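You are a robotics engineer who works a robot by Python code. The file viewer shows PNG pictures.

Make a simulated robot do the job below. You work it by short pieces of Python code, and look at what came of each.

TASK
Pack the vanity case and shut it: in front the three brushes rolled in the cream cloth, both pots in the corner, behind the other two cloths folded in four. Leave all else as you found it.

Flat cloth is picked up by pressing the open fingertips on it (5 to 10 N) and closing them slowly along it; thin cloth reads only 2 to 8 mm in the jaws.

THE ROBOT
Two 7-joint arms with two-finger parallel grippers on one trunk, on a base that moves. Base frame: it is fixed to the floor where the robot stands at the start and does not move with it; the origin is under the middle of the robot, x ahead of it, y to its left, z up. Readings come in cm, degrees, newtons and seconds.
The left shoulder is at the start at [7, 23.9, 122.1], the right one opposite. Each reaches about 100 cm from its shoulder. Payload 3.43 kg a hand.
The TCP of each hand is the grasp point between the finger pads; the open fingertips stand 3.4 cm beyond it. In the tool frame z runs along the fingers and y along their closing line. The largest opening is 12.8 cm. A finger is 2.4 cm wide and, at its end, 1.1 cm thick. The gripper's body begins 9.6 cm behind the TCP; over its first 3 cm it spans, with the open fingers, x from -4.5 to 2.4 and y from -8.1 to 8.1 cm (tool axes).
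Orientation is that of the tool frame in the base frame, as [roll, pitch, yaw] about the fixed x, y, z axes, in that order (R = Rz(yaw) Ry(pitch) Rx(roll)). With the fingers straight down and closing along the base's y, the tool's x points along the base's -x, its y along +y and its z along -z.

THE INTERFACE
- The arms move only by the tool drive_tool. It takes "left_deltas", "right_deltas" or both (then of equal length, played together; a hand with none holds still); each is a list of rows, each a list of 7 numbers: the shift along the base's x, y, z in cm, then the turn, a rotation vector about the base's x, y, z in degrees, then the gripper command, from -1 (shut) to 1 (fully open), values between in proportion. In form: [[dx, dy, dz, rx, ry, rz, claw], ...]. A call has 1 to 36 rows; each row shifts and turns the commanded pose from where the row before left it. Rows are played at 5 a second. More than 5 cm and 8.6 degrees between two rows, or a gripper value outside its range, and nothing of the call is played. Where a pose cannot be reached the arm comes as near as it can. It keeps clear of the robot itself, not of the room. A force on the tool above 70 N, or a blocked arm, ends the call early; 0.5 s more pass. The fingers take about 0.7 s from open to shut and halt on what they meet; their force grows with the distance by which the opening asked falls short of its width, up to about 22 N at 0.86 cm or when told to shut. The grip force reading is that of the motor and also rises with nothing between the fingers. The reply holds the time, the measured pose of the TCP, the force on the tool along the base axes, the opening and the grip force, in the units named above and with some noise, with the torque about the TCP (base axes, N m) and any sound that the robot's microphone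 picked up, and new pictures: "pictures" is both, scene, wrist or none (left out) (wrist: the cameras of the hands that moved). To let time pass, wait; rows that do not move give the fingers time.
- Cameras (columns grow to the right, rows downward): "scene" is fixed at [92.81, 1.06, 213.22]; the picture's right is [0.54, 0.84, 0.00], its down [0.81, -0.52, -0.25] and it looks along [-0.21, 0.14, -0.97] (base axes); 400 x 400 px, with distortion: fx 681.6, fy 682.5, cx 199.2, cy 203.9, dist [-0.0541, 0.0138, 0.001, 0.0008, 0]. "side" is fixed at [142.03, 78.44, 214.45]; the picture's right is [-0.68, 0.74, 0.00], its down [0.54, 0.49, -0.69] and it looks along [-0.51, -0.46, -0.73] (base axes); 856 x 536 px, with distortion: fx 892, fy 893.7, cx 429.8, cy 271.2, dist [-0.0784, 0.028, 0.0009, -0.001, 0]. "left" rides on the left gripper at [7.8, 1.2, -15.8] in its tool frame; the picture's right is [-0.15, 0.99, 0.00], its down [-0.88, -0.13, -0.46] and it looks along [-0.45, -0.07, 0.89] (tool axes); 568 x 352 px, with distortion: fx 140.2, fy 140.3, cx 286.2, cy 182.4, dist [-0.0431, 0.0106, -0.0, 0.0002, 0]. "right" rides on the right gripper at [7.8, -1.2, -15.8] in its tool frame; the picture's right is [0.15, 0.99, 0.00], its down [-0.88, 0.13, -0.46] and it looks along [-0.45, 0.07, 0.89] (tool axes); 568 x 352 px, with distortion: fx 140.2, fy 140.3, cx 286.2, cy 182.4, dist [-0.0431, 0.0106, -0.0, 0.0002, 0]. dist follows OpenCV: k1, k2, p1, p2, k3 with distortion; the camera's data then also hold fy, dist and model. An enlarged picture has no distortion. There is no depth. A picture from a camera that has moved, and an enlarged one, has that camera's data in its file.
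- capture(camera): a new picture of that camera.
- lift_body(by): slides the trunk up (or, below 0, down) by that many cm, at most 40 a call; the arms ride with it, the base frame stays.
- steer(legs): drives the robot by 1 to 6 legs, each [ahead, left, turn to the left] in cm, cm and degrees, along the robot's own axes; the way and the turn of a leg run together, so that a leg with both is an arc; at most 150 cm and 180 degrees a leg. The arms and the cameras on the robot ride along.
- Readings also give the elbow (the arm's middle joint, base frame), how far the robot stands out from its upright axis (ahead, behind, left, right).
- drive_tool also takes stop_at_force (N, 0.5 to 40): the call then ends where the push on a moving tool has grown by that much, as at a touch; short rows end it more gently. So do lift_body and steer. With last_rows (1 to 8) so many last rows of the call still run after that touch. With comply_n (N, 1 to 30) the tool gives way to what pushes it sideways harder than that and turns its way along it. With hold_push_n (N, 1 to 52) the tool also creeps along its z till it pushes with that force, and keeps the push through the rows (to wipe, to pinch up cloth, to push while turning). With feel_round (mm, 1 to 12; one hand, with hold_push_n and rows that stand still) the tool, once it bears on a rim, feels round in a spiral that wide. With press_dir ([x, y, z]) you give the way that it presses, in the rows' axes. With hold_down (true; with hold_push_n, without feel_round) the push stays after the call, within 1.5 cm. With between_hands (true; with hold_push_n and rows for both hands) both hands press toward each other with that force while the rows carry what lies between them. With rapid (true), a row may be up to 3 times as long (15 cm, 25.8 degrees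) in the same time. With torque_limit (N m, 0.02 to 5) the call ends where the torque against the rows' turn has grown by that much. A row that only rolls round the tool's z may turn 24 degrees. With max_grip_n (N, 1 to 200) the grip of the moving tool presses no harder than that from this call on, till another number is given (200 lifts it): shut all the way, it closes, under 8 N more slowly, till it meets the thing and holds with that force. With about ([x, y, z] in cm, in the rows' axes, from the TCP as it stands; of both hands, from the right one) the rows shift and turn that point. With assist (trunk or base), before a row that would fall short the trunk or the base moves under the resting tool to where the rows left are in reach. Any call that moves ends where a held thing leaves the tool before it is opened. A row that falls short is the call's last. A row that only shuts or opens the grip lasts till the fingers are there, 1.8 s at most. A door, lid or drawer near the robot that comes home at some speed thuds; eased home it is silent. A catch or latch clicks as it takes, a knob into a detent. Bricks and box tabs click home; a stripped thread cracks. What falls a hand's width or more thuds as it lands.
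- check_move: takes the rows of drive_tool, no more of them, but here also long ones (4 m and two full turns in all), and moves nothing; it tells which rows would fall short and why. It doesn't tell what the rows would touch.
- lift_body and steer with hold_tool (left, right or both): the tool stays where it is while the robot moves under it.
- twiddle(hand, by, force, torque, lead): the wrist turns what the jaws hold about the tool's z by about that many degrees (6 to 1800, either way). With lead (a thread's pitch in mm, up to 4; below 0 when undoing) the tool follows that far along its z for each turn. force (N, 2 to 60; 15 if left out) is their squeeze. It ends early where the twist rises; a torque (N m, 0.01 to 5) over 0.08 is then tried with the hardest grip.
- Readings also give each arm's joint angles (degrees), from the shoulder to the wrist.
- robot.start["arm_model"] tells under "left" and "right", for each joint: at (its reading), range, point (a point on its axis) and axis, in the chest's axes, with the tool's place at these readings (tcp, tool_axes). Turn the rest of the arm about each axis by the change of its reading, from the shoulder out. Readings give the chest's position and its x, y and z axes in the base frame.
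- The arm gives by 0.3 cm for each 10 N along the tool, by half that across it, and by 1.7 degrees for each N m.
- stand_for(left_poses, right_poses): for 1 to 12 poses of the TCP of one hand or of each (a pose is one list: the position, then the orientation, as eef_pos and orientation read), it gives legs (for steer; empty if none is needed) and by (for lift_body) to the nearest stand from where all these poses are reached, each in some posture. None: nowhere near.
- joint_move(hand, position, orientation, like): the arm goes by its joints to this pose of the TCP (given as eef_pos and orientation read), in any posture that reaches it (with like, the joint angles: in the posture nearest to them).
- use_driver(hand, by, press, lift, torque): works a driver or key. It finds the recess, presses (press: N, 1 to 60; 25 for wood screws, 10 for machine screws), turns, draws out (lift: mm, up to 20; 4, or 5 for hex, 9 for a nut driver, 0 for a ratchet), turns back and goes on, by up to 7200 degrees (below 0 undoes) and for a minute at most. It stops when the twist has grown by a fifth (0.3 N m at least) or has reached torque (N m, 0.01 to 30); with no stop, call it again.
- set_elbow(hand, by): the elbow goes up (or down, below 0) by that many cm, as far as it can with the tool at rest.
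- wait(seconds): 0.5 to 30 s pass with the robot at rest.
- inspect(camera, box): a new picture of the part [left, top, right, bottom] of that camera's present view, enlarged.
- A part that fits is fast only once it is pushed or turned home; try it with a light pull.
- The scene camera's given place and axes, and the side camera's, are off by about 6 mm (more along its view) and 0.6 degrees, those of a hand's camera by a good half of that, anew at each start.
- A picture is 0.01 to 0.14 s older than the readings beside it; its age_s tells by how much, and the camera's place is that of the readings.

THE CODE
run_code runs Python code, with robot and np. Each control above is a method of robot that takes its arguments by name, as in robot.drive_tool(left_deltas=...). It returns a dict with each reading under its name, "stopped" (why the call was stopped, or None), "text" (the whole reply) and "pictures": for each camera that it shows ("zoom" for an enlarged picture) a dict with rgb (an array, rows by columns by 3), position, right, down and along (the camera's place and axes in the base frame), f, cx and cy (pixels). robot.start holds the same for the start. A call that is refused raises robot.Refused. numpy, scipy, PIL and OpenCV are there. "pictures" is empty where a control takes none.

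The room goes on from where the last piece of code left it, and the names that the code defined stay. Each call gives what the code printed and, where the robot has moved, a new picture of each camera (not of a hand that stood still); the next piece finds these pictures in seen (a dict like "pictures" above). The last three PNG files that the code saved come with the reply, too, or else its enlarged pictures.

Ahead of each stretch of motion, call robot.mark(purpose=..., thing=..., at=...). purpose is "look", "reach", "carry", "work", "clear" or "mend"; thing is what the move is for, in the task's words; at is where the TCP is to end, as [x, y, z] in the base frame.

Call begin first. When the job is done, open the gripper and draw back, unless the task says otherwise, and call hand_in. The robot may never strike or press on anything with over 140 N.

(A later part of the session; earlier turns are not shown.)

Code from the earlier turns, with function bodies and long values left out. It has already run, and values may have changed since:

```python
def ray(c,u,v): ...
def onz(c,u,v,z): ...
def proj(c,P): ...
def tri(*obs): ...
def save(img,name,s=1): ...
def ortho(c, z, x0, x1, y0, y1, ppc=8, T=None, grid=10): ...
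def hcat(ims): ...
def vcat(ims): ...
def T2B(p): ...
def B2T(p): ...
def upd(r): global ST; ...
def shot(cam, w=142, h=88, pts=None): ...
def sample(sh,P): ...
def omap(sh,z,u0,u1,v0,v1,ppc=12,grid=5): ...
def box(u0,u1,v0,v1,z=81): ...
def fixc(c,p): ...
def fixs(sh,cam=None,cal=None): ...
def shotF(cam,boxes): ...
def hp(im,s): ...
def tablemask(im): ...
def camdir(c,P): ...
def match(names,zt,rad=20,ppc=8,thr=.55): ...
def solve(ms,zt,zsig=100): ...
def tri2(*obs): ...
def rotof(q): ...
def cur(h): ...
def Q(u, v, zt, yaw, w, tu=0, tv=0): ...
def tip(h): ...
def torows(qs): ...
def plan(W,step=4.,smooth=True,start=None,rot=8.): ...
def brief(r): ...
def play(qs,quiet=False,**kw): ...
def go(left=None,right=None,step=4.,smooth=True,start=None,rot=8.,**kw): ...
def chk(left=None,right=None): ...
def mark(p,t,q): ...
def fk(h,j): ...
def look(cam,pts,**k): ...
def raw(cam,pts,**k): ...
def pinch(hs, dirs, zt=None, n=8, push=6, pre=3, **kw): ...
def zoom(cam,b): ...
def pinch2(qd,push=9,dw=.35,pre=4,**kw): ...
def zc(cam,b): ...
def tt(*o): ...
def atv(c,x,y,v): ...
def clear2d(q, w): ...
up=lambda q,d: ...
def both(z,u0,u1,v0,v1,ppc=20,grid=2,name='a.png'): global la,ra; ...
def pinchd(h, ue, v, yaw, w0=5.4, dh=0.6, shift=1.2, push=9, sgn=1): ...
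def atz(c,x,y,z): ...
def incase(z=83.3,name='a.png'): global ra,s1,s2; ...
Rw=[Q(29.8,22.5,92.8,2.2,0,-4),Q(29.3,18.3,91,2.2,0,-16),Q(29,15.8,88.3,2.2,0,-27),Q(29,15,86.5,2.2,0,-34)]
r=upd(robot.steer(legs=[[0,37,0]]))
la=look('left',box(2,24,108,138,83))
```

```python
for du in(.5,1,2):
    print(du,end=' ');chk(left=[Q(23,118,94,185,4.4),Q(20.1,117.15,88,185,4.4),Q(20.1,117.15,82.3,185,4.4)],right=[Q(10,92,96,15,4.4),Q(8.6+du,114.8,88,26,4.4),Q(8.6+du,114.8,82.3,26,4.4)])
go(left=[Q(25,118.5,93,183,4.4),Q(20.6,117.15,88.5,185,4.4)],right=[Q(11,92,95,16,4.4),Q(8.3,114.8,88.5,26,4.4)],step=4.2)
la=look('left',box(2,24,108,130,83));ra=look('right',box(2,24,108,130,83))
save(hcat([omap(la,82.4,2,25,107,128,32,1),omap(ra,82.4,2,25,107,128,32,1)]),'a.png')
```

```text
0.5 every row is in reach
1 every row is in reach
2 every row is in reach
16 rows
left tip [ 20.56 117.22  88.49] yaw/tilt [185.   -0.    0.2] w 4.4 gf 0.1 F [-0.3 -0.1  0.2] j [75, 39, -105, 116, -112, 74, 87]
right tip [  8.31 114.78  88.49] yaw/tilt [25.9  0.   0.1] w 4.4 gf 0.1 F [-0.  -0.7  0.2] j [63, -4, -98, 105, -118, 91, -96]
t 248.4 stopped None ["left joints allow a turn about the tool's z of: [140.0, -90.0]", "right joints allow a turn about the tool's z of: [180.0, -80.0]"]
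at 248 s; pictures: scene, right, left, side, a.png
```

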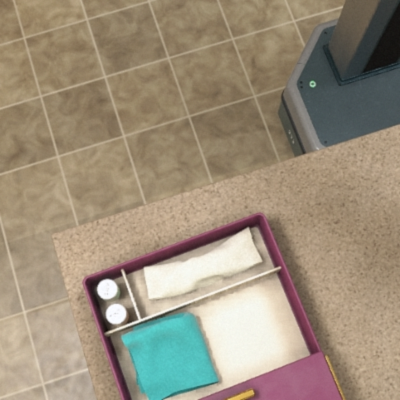

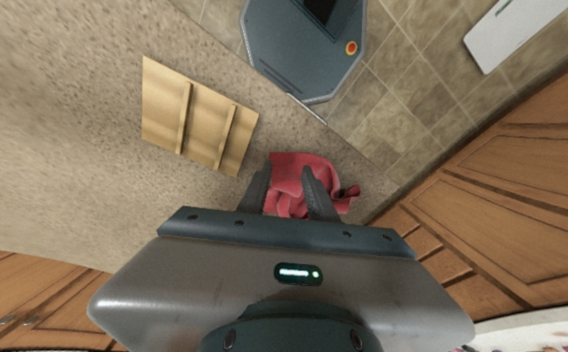

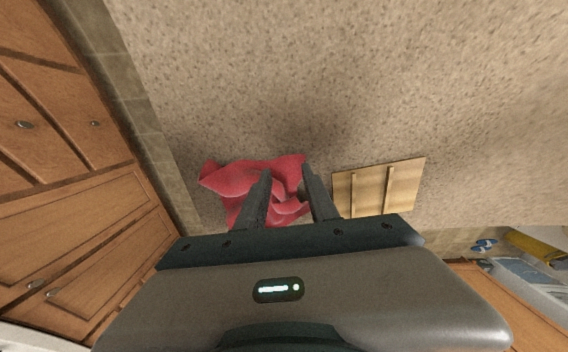

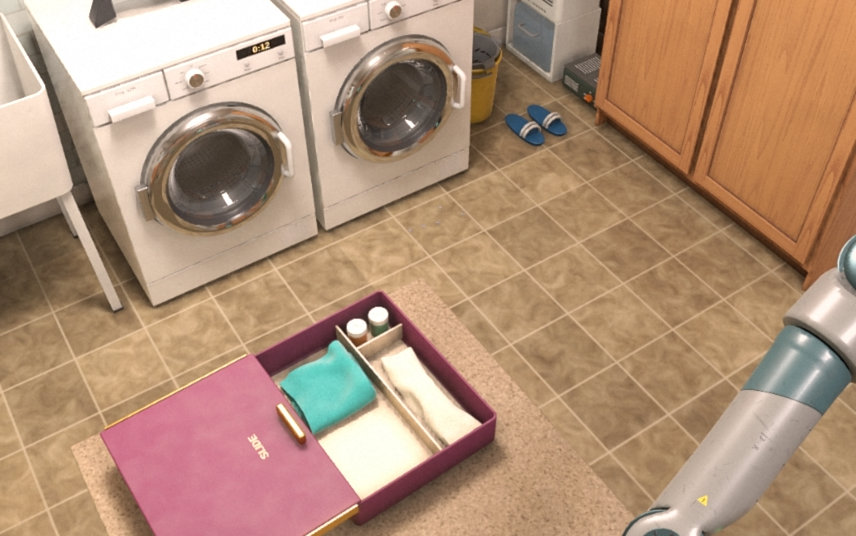

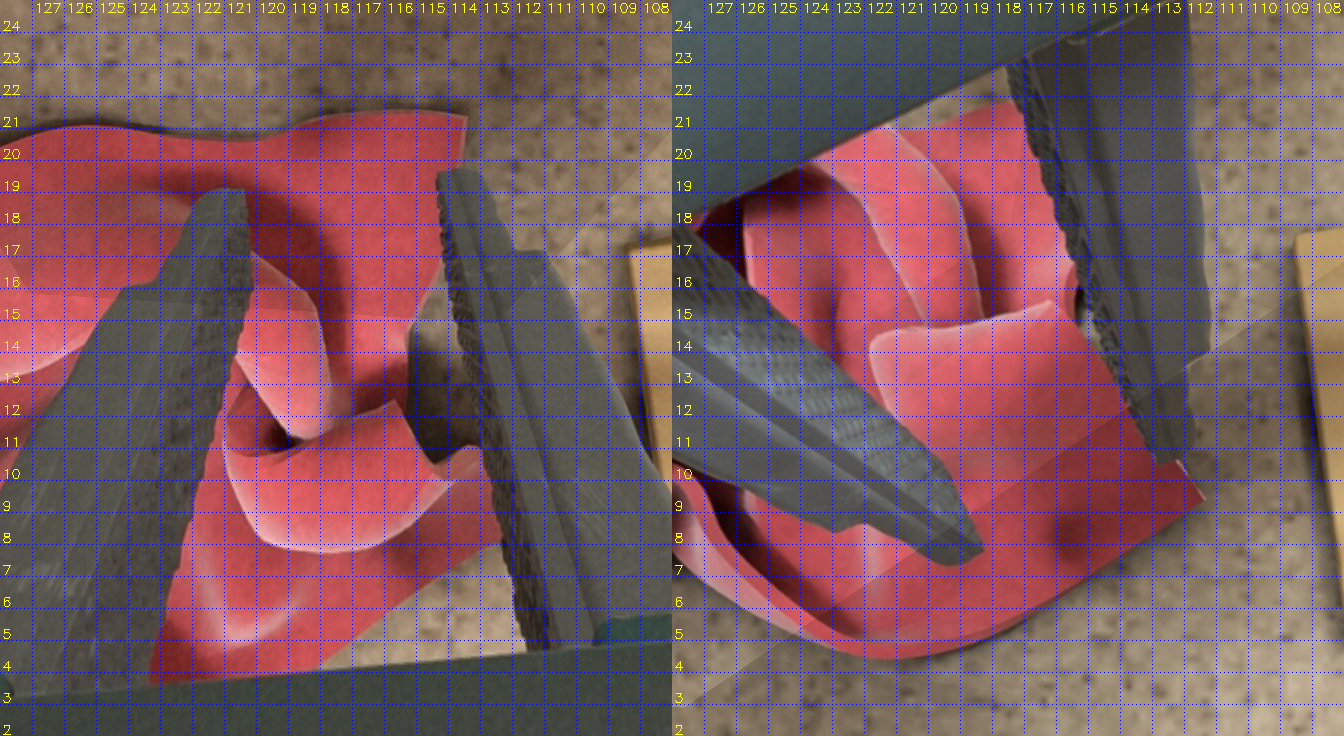

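```python
ql,qr=Q(20.05,116.8,82.3,184,4.4),Q(8.8,114.9,82.3,30,4.4)
go(left=[up(ql,3),up(ql,.6)],right=[up(qr,3),up(qr,.6)],step=[2.5,1.2],quiet=True)
mark('work','red cloth',qr)
pinch2(dict(left=ql,right=qr),dw=.4)
save(hcat([zoom('left',[216,120,356,220]),zoom('right',[216,120,356,220])]),'b.png',1.2)
```

```text
16 rows
left tip [ 20.03 116.76  82.39] yaw/tilt [183.8   0.3  -0.1] w 0.65 gf 7.5 F [0.7 0.7 8.2] j [70, 36, -108, 111, -118, 70, 86]
right tip [  8.76 114.97  82.36] yaw/tilt [30.2  0.2 -0.3] w 0.84 gf 10.9 F [-0.4  0.7 10.3] j [59, -4, -102, 98, -122, 85, -104]
t 258.7 stopped None ["left joints allow a turn about the tool's z of: [140.0, -130.0]", "right joints allow a turn about the tool's z of: [180.0, -80.0]"]
at 259 s; pictures: scene, right, left, side, b.png
```

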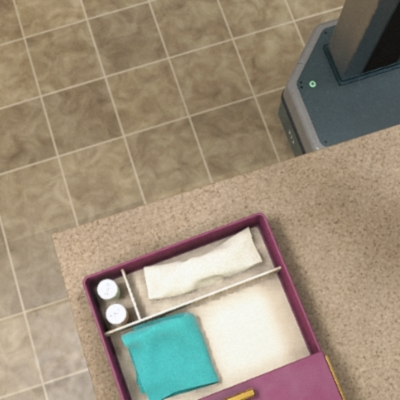

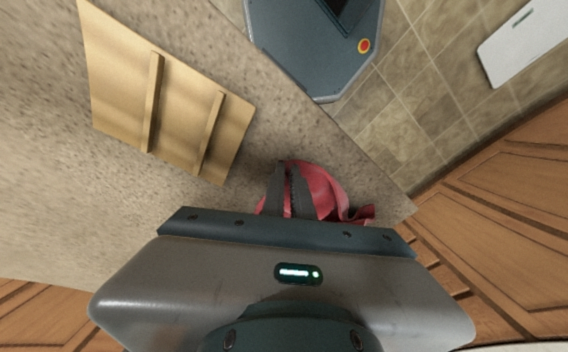

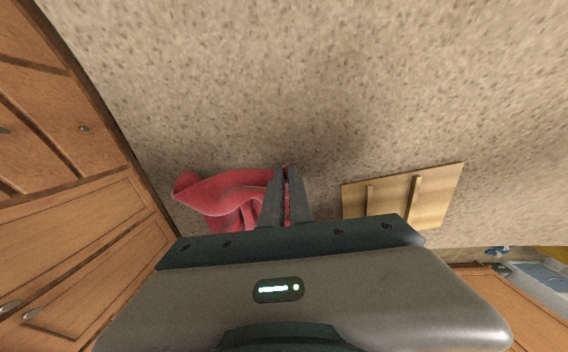

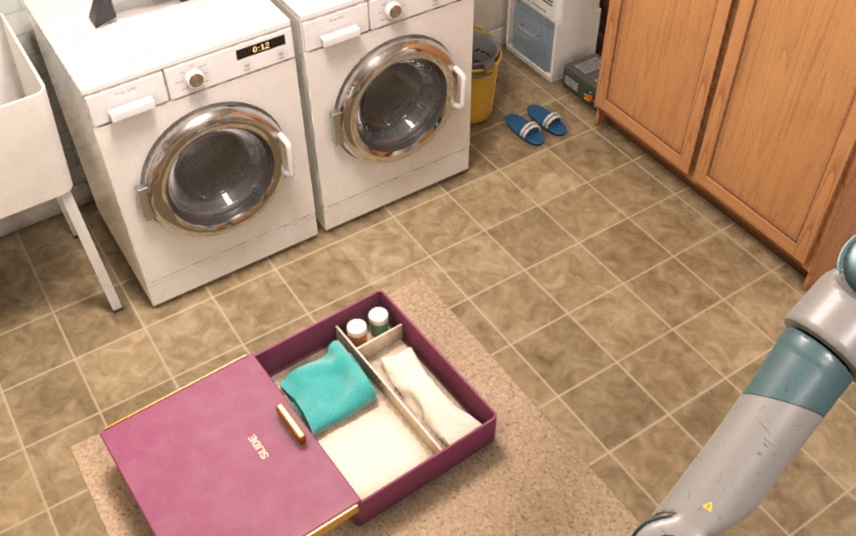

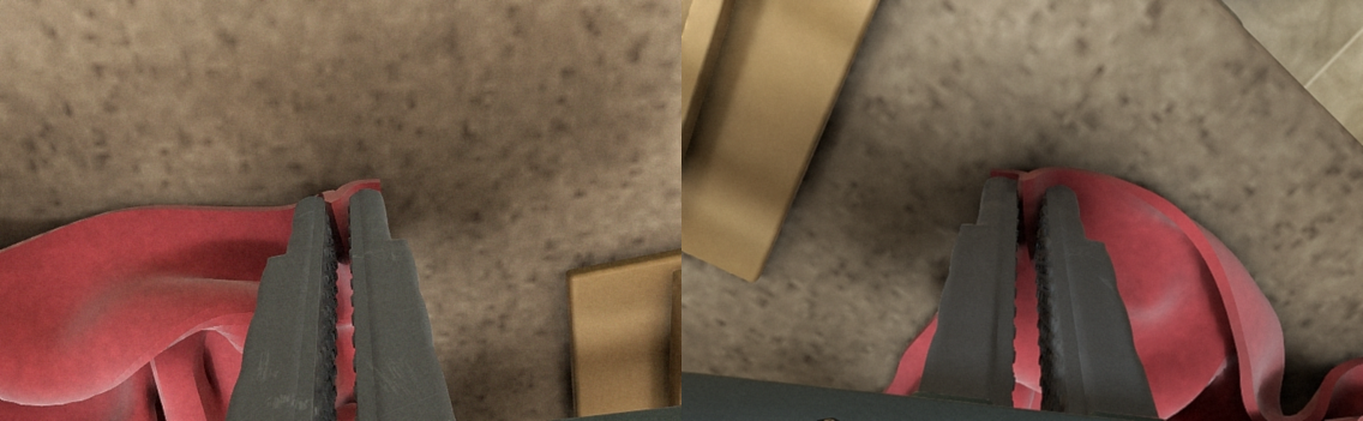

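```python
mark('carry','red cloth',Q(12,114,112,0,0))
Lw=[Q(25,117,91,182,0),Q(31,116.5,102,180,0),Q(33.8,114,112,180,0)];Rw=[Q(9.5,116,91,14,0),Q(11,116.5,102,2,0),Q(12.3,114,112,0,0)]
r=chk(left=Lw,right=Rw)
if 'every row' in r['text']:
    go(left=Lw,right=Rw,step=[2,2.5,2.5])
    save(hcat([zoom('left',[226,110,346,200]),zoom('right',[226,110,346,200])]),'b.png',1.2)
```

```text
every row is in reach
18 rows
left tip [ 33.83 114.07 111.62] yaw/tilt [180.2  -0.2   0.2] w 0.47 gf 21.7 F [-0.7 -0.1 -0.7] j [95, 32, -93, 98, -86, 89, 66]
right tip [ 12.34 113.9  111.61] yaw/tilt [ 0.1 -0.   0.4] w 0.62 gf 6.7 F [ 0.3 -0.3 -0.8] j [87, -3, -82, 109, -91, 98, -68]
t 262.6 stopped None ["left joints allow a turn about the tool's z of: [230.0, -100.0]", "right joints allow a turn about the tool's z of: [240.0, -100.0]"]
at 263 s; pictures: scene, right, left, side, b.png
```

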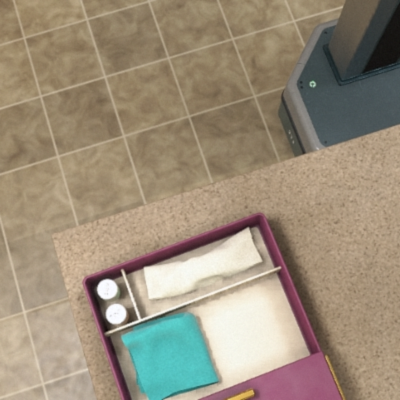

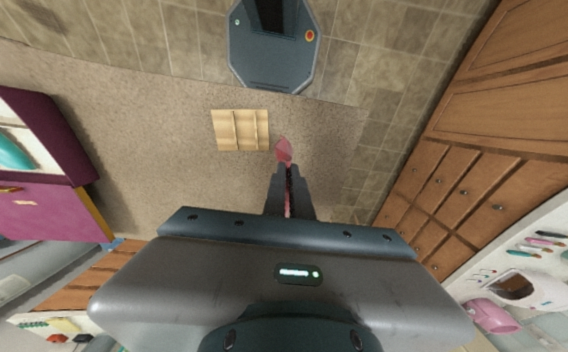

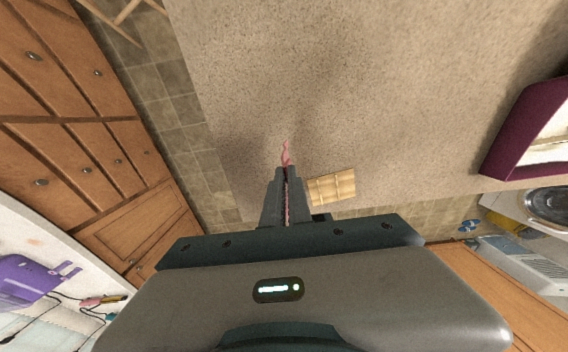

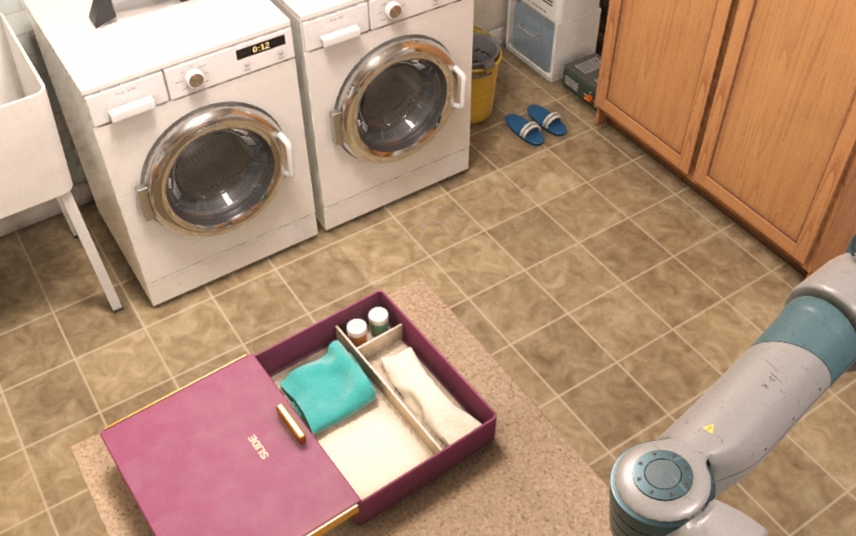

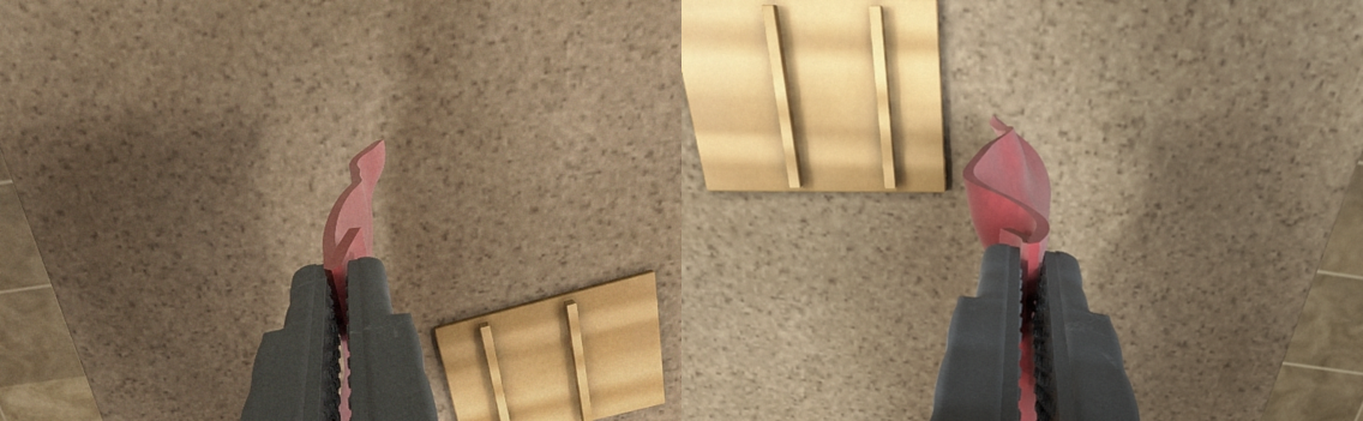

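```python
mark('carry','red cloth',Q(12,51,107.5,0,0))
r=upd(robot.steer(legs=[[0,-37,0]]));print(B2T([*r['robot x, y, heading'][:2],0]),r['robot x, y, heading'])
go(left=[Q(34.8,51,107.5,180,0)],right=[Q(12.1,51,107.5,0,0)],step=2.8)
zs=zc('scene',[270,160,400,400]);zr=zc('right',[226,110,346,200]);zl=zc('left',[226,110,346,200]);zz=zc('side',[380,376,640,536])
save(hcat([zz['rgb'],zs['rgb']]),'a.png');save(hcat([zl['rgb'],zr['rgb']]),'b.png')
```

```text
[-28.01  63.21   0.  ] [40.74, 59.33, -13.9]
12 rows
left tip [ 34.81  50.85 107.55] yaw/tilt [179.9  -0.1  -0.1] w 0.47 gf 22.1 F [-1.2  0.5 -0.3] j [91, -2, -94, 72, -88, 87, 74]
right tip [ 12.1   50.81 107.48] yaw/tilt [0.1 0.1 0. ] w 0.5 gf 22.2 F [ 0.  -0.6  0. ] j [81, 34, -82, 138, -93, 97, -77]
t 269.6 stopped None ["left joints allow a turn about the tool's z of: [240.0, -100.0]", "right joints allow a turn about the tool's z of: [250.0, -90.0]"]
at 270 s; pictures: scene, right, left, side, a.png, b.png
```

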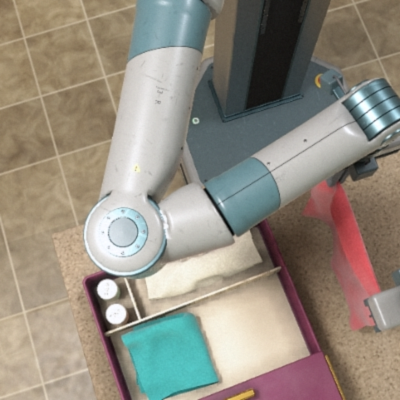

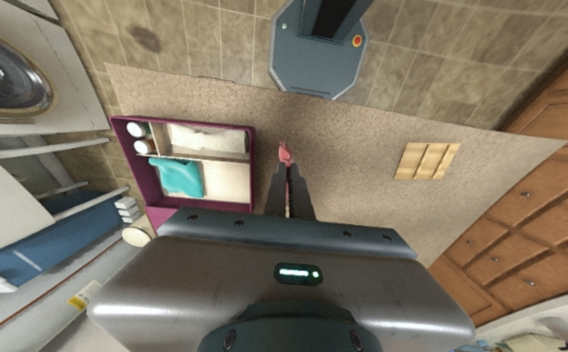

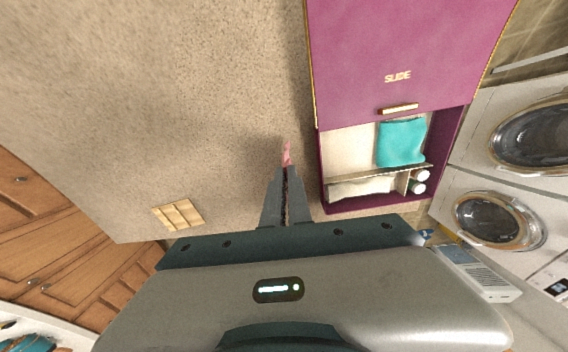

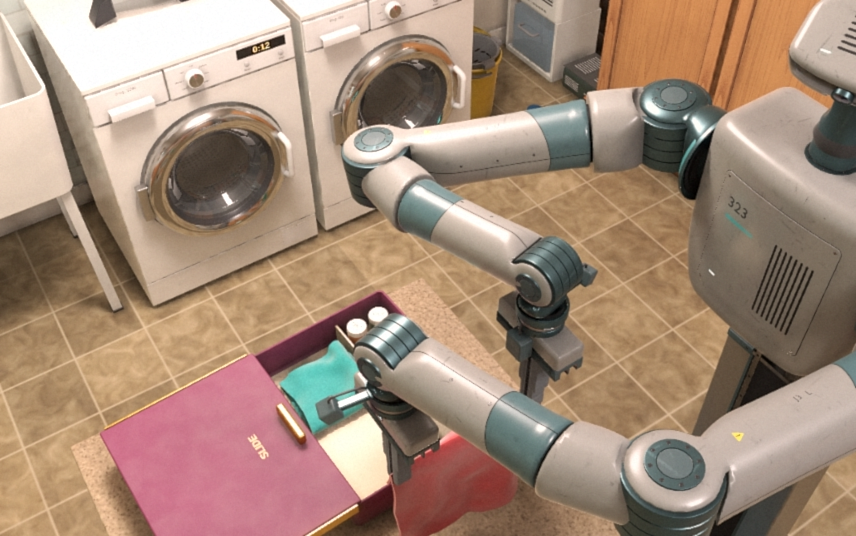

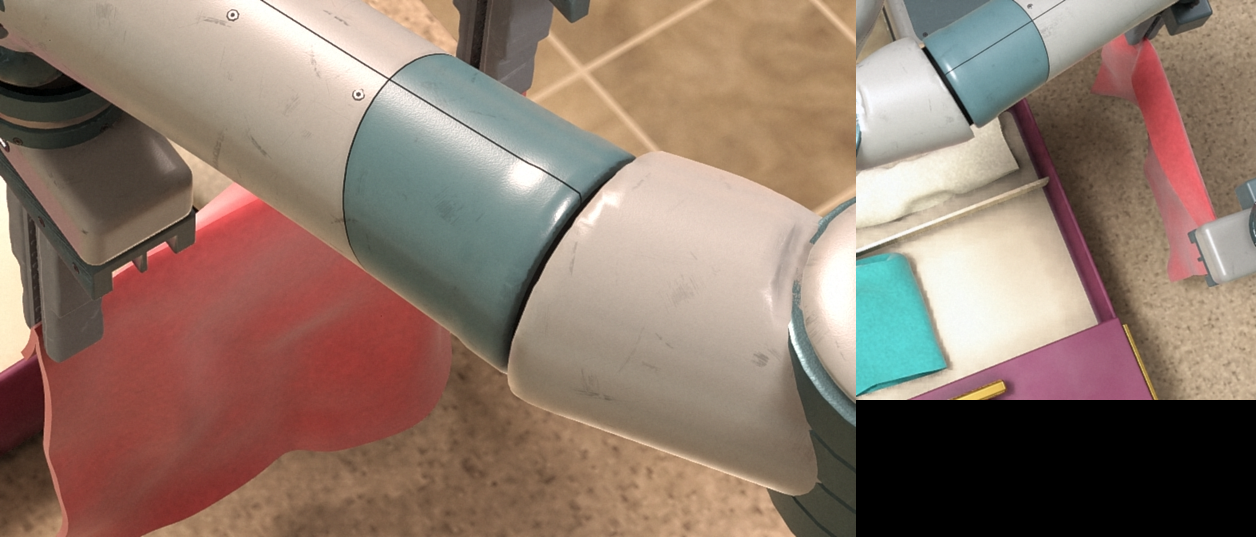

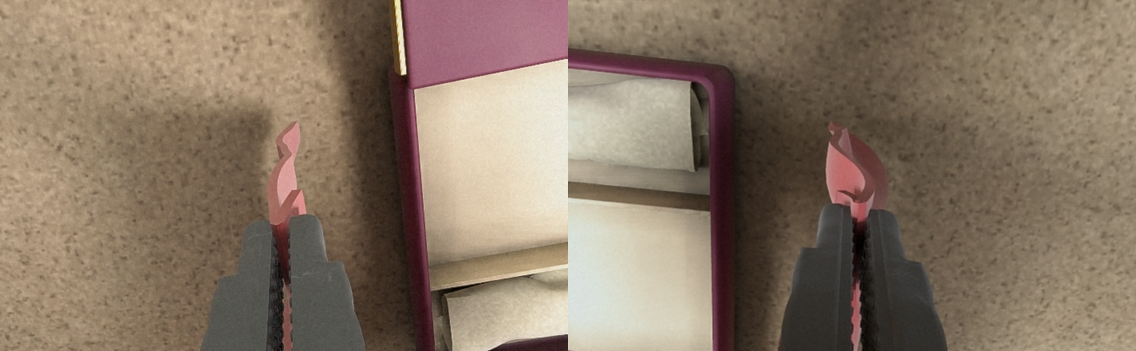

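```python
UL,UR=35.1,11.9
mark('work','red cloth',Q(UR,72.5,90.5,0,0))
P=[(51.5,106),(57,103),(65,96),(72.5,90.5)]
go(left=[Q(UL,v,z,180,0) for v,z in P],right=[Q(UR,v,z,0,0) for v,z in P],step=2)
both(82.4,5,42,46,80)
```

```text
18 rows
left tip [34.96 72.6  90.48] yaw/tilt [180.1   0.3  -0.1] w 0.47 gf 22.4 F [-2.6  0.4 -0.1] j [79, 23, -102, 87, -100, 74, 67]
right tip [11.84 72.62 90.54] yaw/tilt [-0.3  0.1 -0. ] w 0.5 gf 22.5 F [ 3.  -0.6  0.8] j [66, 4, -96, 110, -115, 91, -73]
t 274.4 stopped None ["left joints allow a turn about the tool's z of: [230.0, -110.0]", "right joints allow a turn about the tool's z of: [260.0, -110.0]"]
at 274 s; pictures: scene, right, left, side, a.png
```

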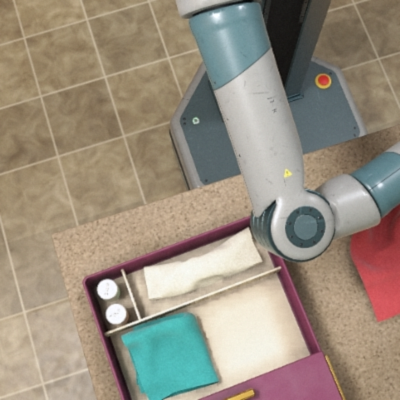

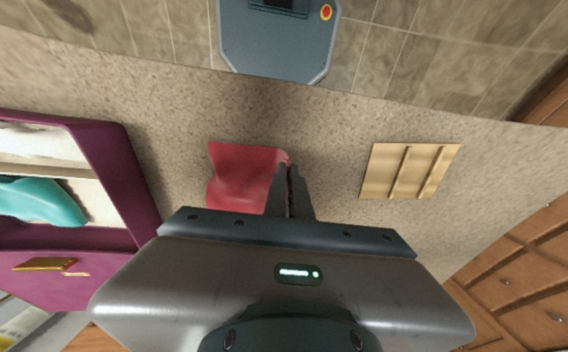

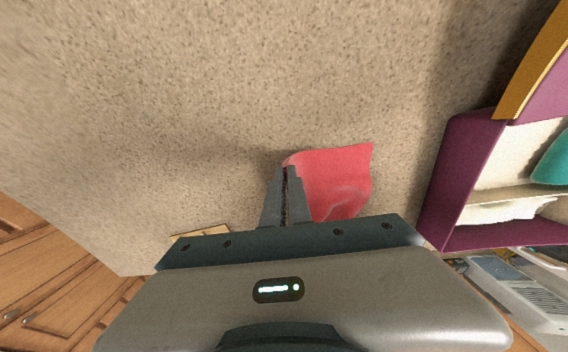

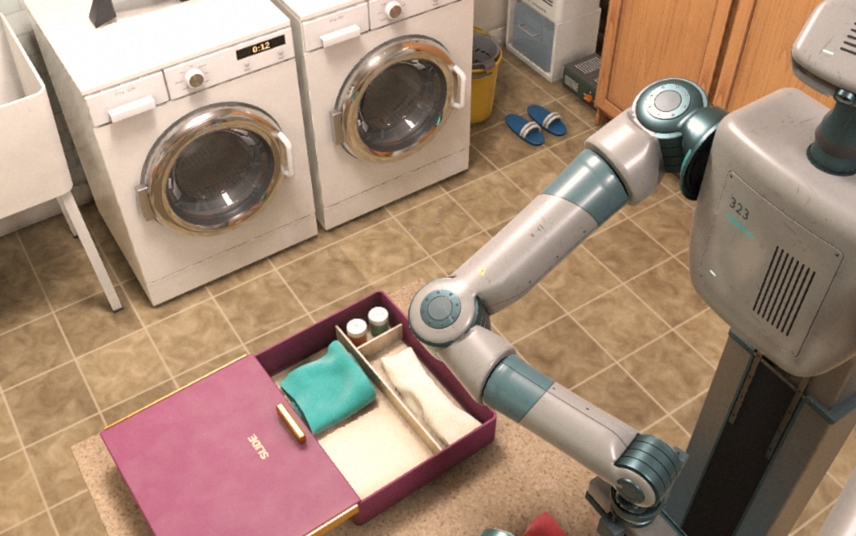

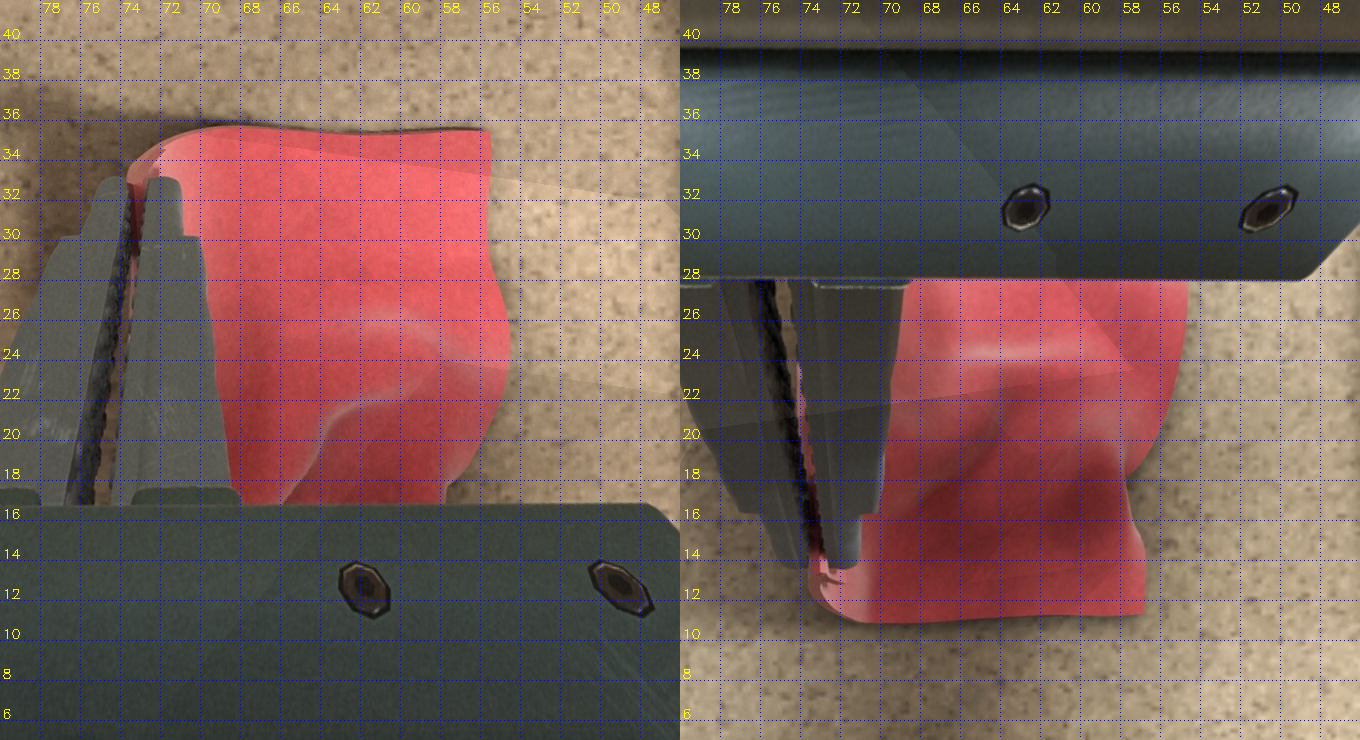

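```python
UL,UR=34.8,12.1
P=[(76,89.3),(80.5,89)]
go(left=[Q(UL,v,z,180,0) for v,z in P],right=[Q(UR,v,z,0,0) for v,z in P],step=1.3)
both(82.4,5,42,52,86)
```

```text
9 rows
left tip [34.88 80.33 89.01] yaw/tilt [180.2  -0.2   0.2] w 0.47 gf 22.4 F [-1.6  0.1  0. ] j [78, 31, -102, 89, -100, 71, 61]
right tip [12.07 80.3  88.97] yaw/tilt [-0.3  0.1  0.1] w 0.5 gf 21.9 F [ 0.4  0.2 -0.1] j [65, -6, -97, 97, -115, 89, -75]
t 277.3 stopped None ["left joints allow a turn about the tool's z of: [230.0, -110.0]", "right joints allow a turn about the tool's z of: [270.0, -100.0]"]
at 277 s; pictures: scene, right, left, side, a.png
```

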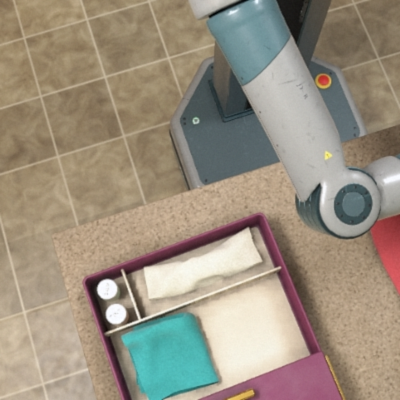

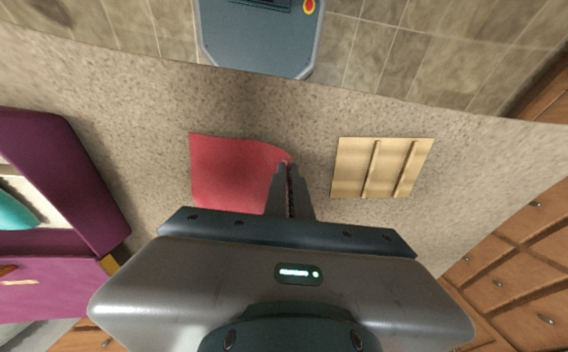

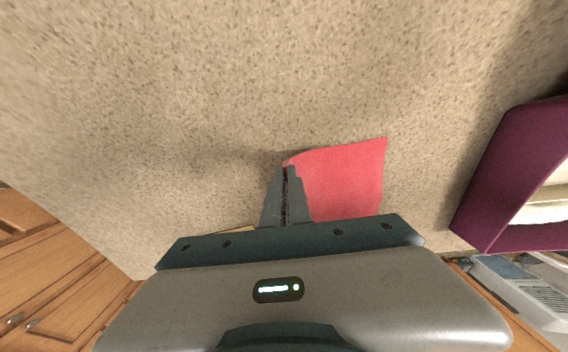

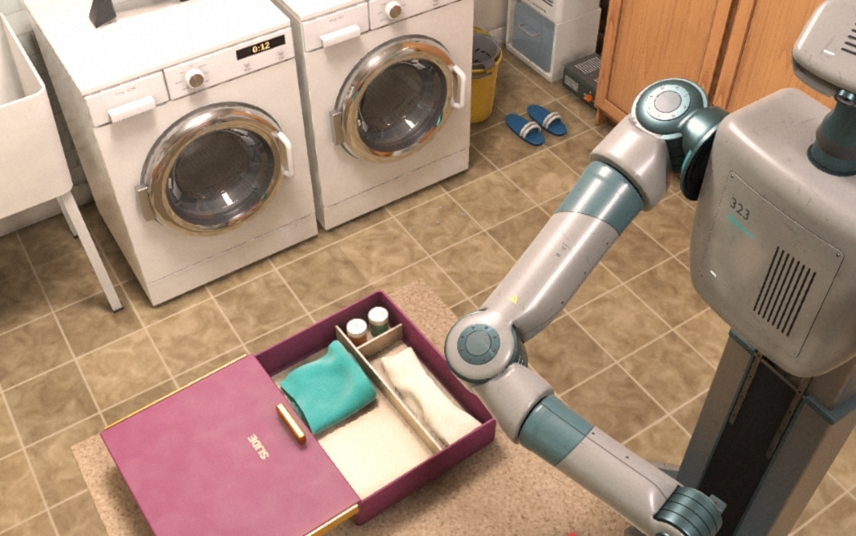

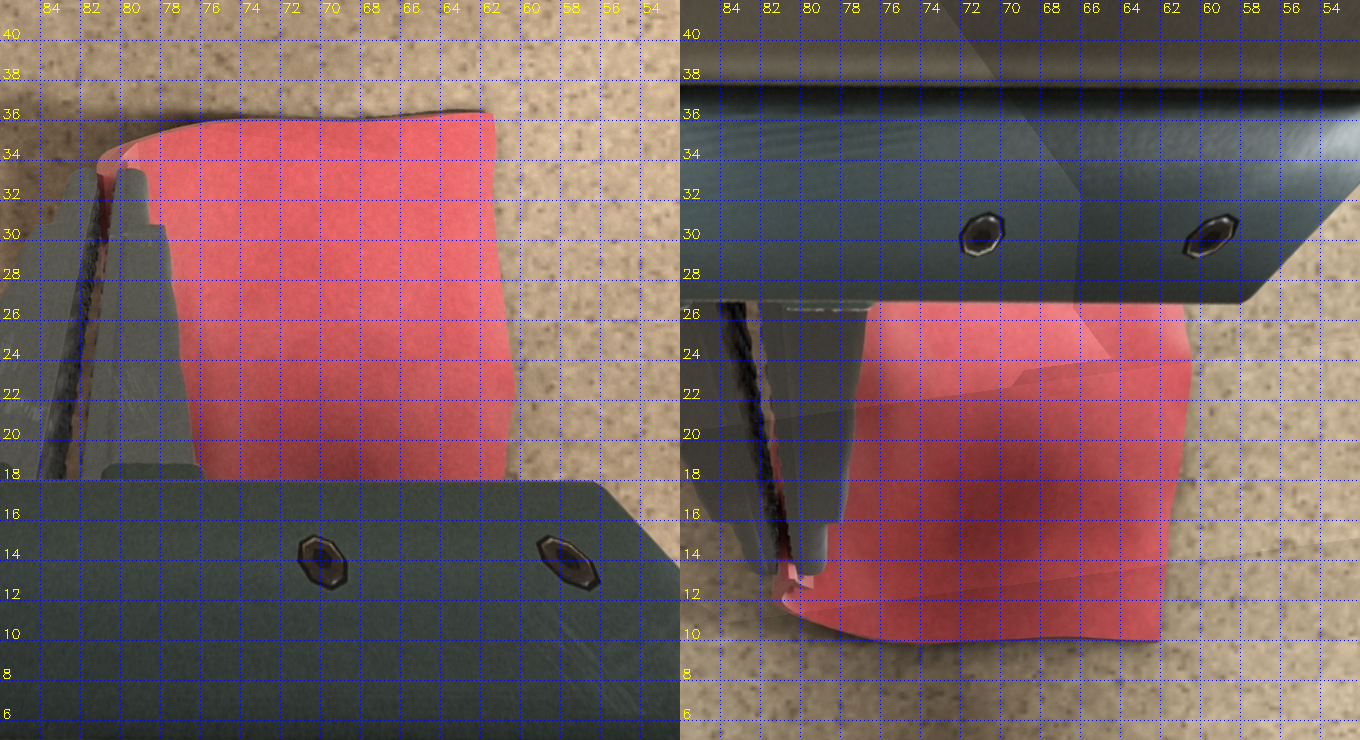

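```python
UL,UR=34.75,12.05
P=[(77.5,91.5,-3),(73,92,-12),(69,89.8,-25),(66.8,86.4,-36)]
Lw=[Q(UL,v,z,180,0,t) for v,z,t in P];Rw=[Q(UR,v,z,0,0,t) for v,z,t in P]
mark('work','red cloth',Rw[-1])
r=chk(left=Lw,right=Rw)
if 'every row' in r['text']:
    go(left=Lw,right=Rw,step=1.7,rot=6);both(82.6,5,42,52,86)
    save(hcat([zoom('left',[226,110,346,200]),zoom('right',[226,110,346,200])]),'b.png',1.2)
```

```text
every row is in reach
14 rows
left tip [34.73 66.84 86.41] yaw/tilt [180.  -36.1  -0.3] w 0.47 gf 22.0 F [2.3 0.6 1.7] j [63, 32, -89, 83, -85, 47, 40]
right tip [12.01 66.82 86.41] yaw/tilt [  0.3 -36.1  -0.1] w 0.47 gf 21.8 F [-0.5 -1.3  1.7] j [70, -13, -115, 86, -99, 104, -74]
t 280.7 stopped None ["left joints allow a turn about the tool's z of: [210.0, -180.0]", "right joints allow a turn about the tool's z of: [250.0, -90.0]"]
at 281 s; pictures: scene, right, left, side, a.png, b.png
```

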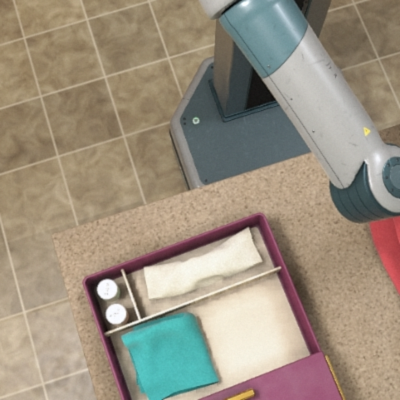

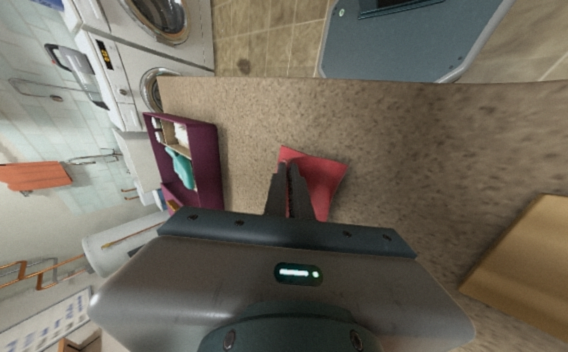

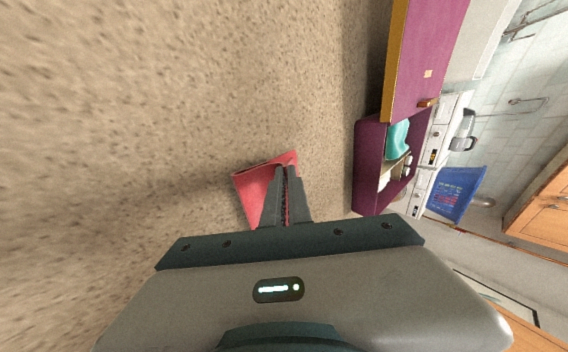

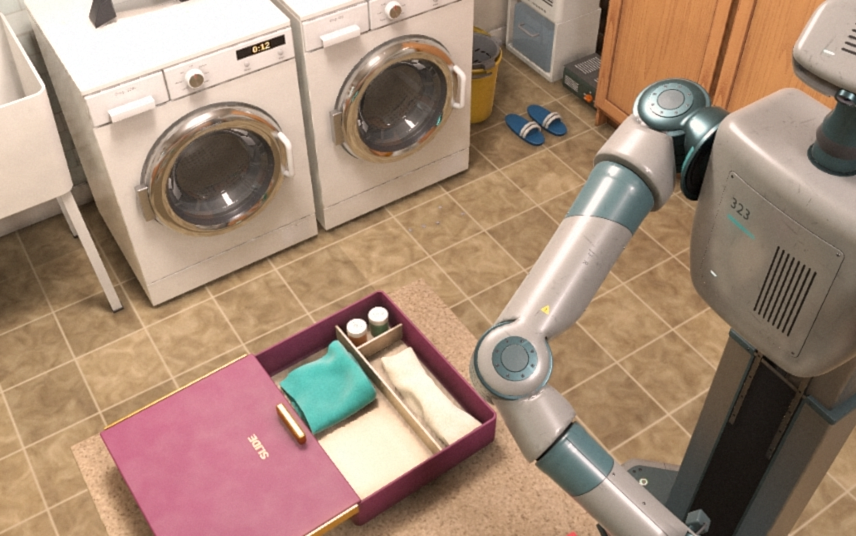

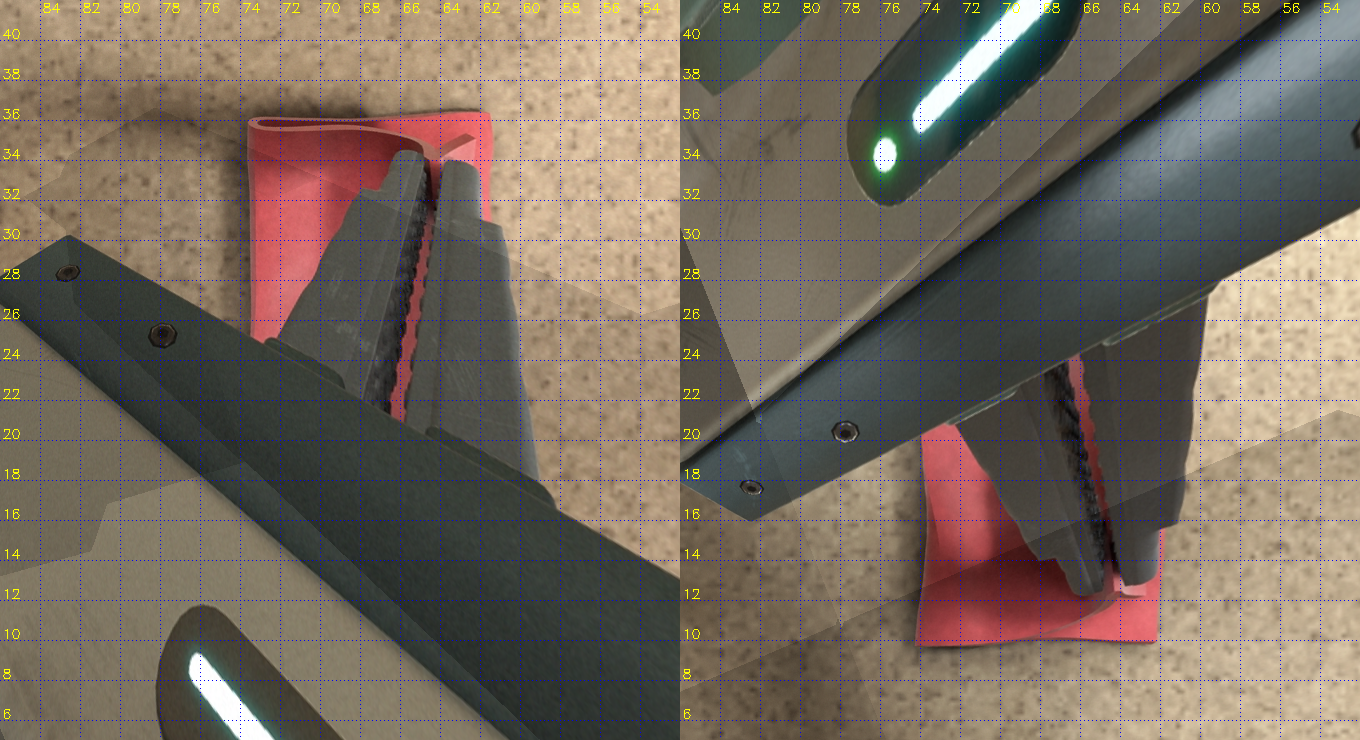

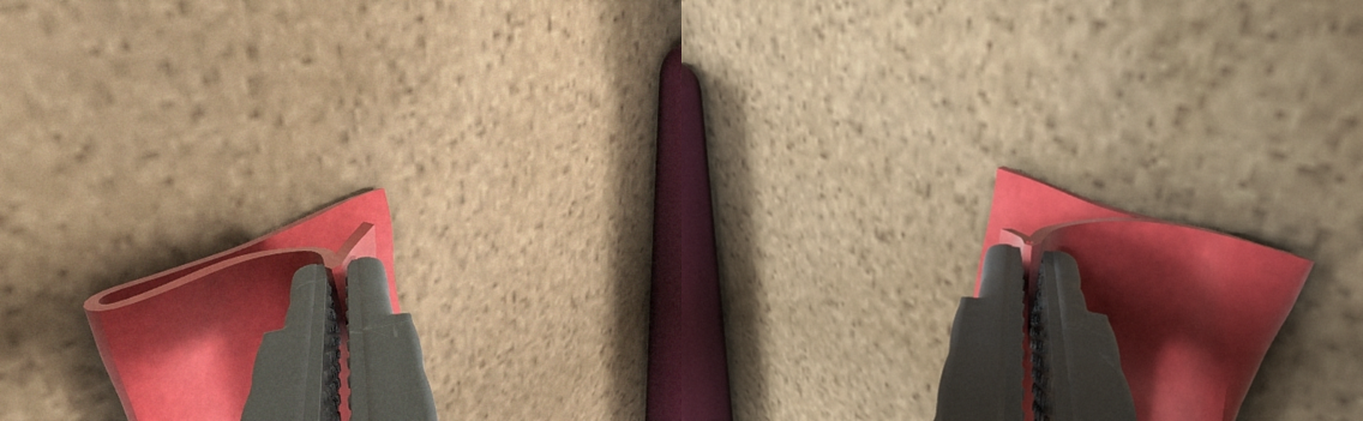

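```python
mark('clear','red cloth',Q(13.2,67.5,89,-90,5.4))
P=[(67.2,86.5,0,-36),(67.3,86.6,4.4,-36),(67.3,86.8,4.4,-36),(67.6,87.6,4.4,-34)]
go(left=[Q(UL,v,z,180,w,t) for v,z,w,t in P],right=[Q(UR,v,z,0,w,t) for v,z,w,t in P],smooth=False,quiet=True)
go(left=[Q(34.7,70,91,180,4.4,-24),Q(32,90,97,180,4.4)],right=[Q(12.2,68.5,90,-14,5,-22),Q(13,67.5,89,-90,5.4)],step=3)
both(82.7,5,42,52,86)
```

```text
15 rows
left tip [31.98 90.03 97.06] yaw/tilt [179.9   0.    0.2] w 4.34 gf 0.1 F [ 0.1  0.4 -0.7] j [85, 46, -101, 102, -96, 76, 57]
right tip [13.03 67.57 88.96] yaw/tilt [-90.3  -0.1  -0.1] w 5.27 gf 0.1 F [ 0.4 -0.6  1.2] j [64, 11, -95, 113, -118, 91, 13]
t 285.6 stopped None ["left joints allow a turn about the tool's z of: [220.0, -110.0]", "right joints allow a turn about the tool's z of: [170.0, -200.0]"]
at 286 s; pictures: scene, right, left, side, a.png
```

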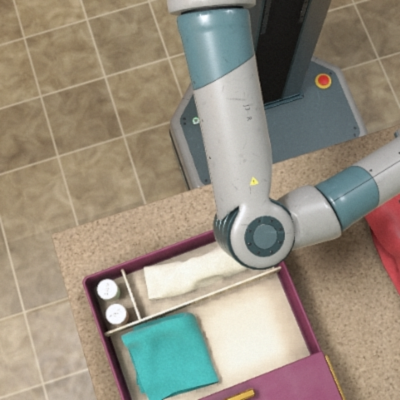

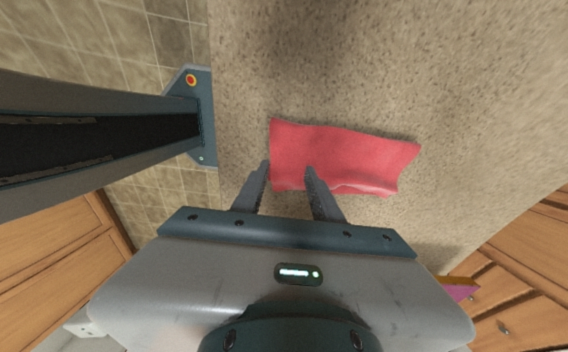

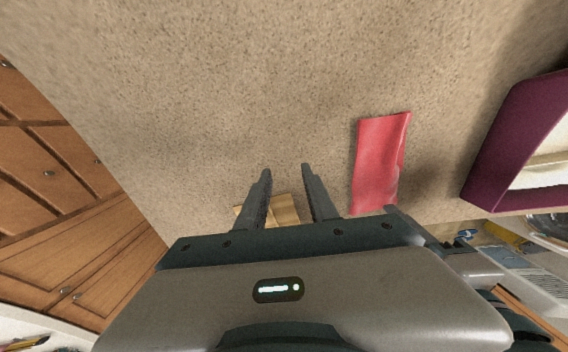

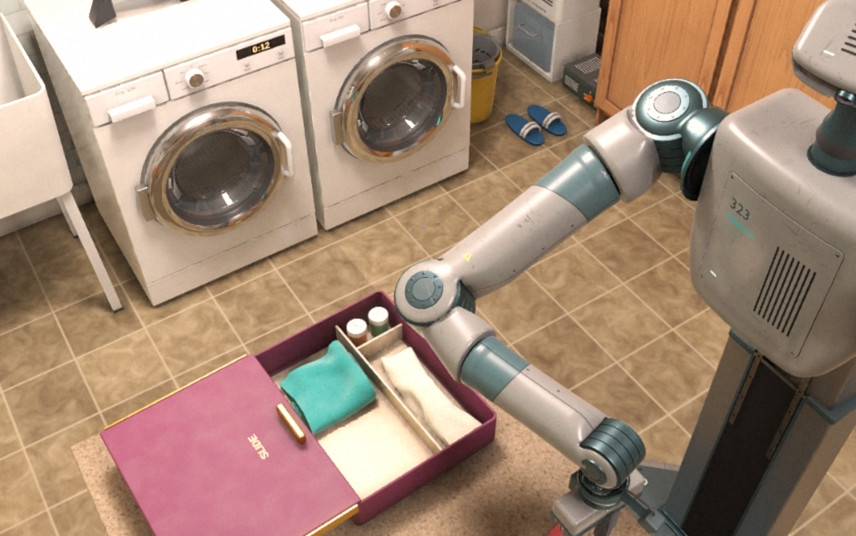

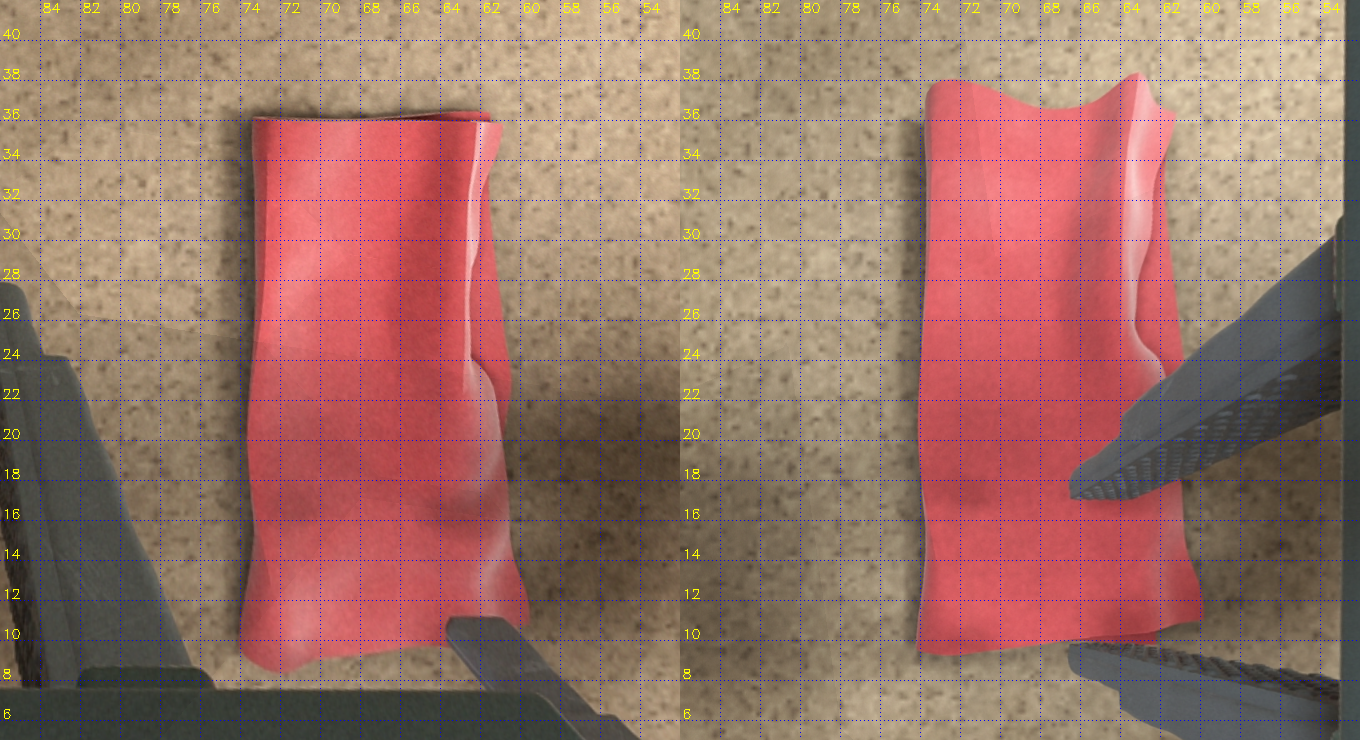

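```python
mark('reach','red cloth',Q(12.6,67.4,82.4,-90,5.4))
pinchd('right',10.05,67.4,-90)
save(zoom('right',[216,100,356,220]),'b.png',1.5)
```

```text
22 rows
left tip [31.94 90.   97.07] yaw/tilt [179.9   0.    0.2] w 4.34 gf 0.0 F [-0.4  0.6 -1.3] j [85, 46, -101, 101, -96, 76, 57]
right tip [13.53 67.54 82.87] yaw/tilt [-89.6  -0.1 -12.7] w 0.9 gf 20.3 F [-4.2  0.7  8.5] j [59, 10, -104, 113, -138, 90, 19]
t 292.0 stopped None ["right joints allow a turn about the tool's z of: [190.0, -230.0]"]
at 292 s; pictures: scene, right, side, b.png
```

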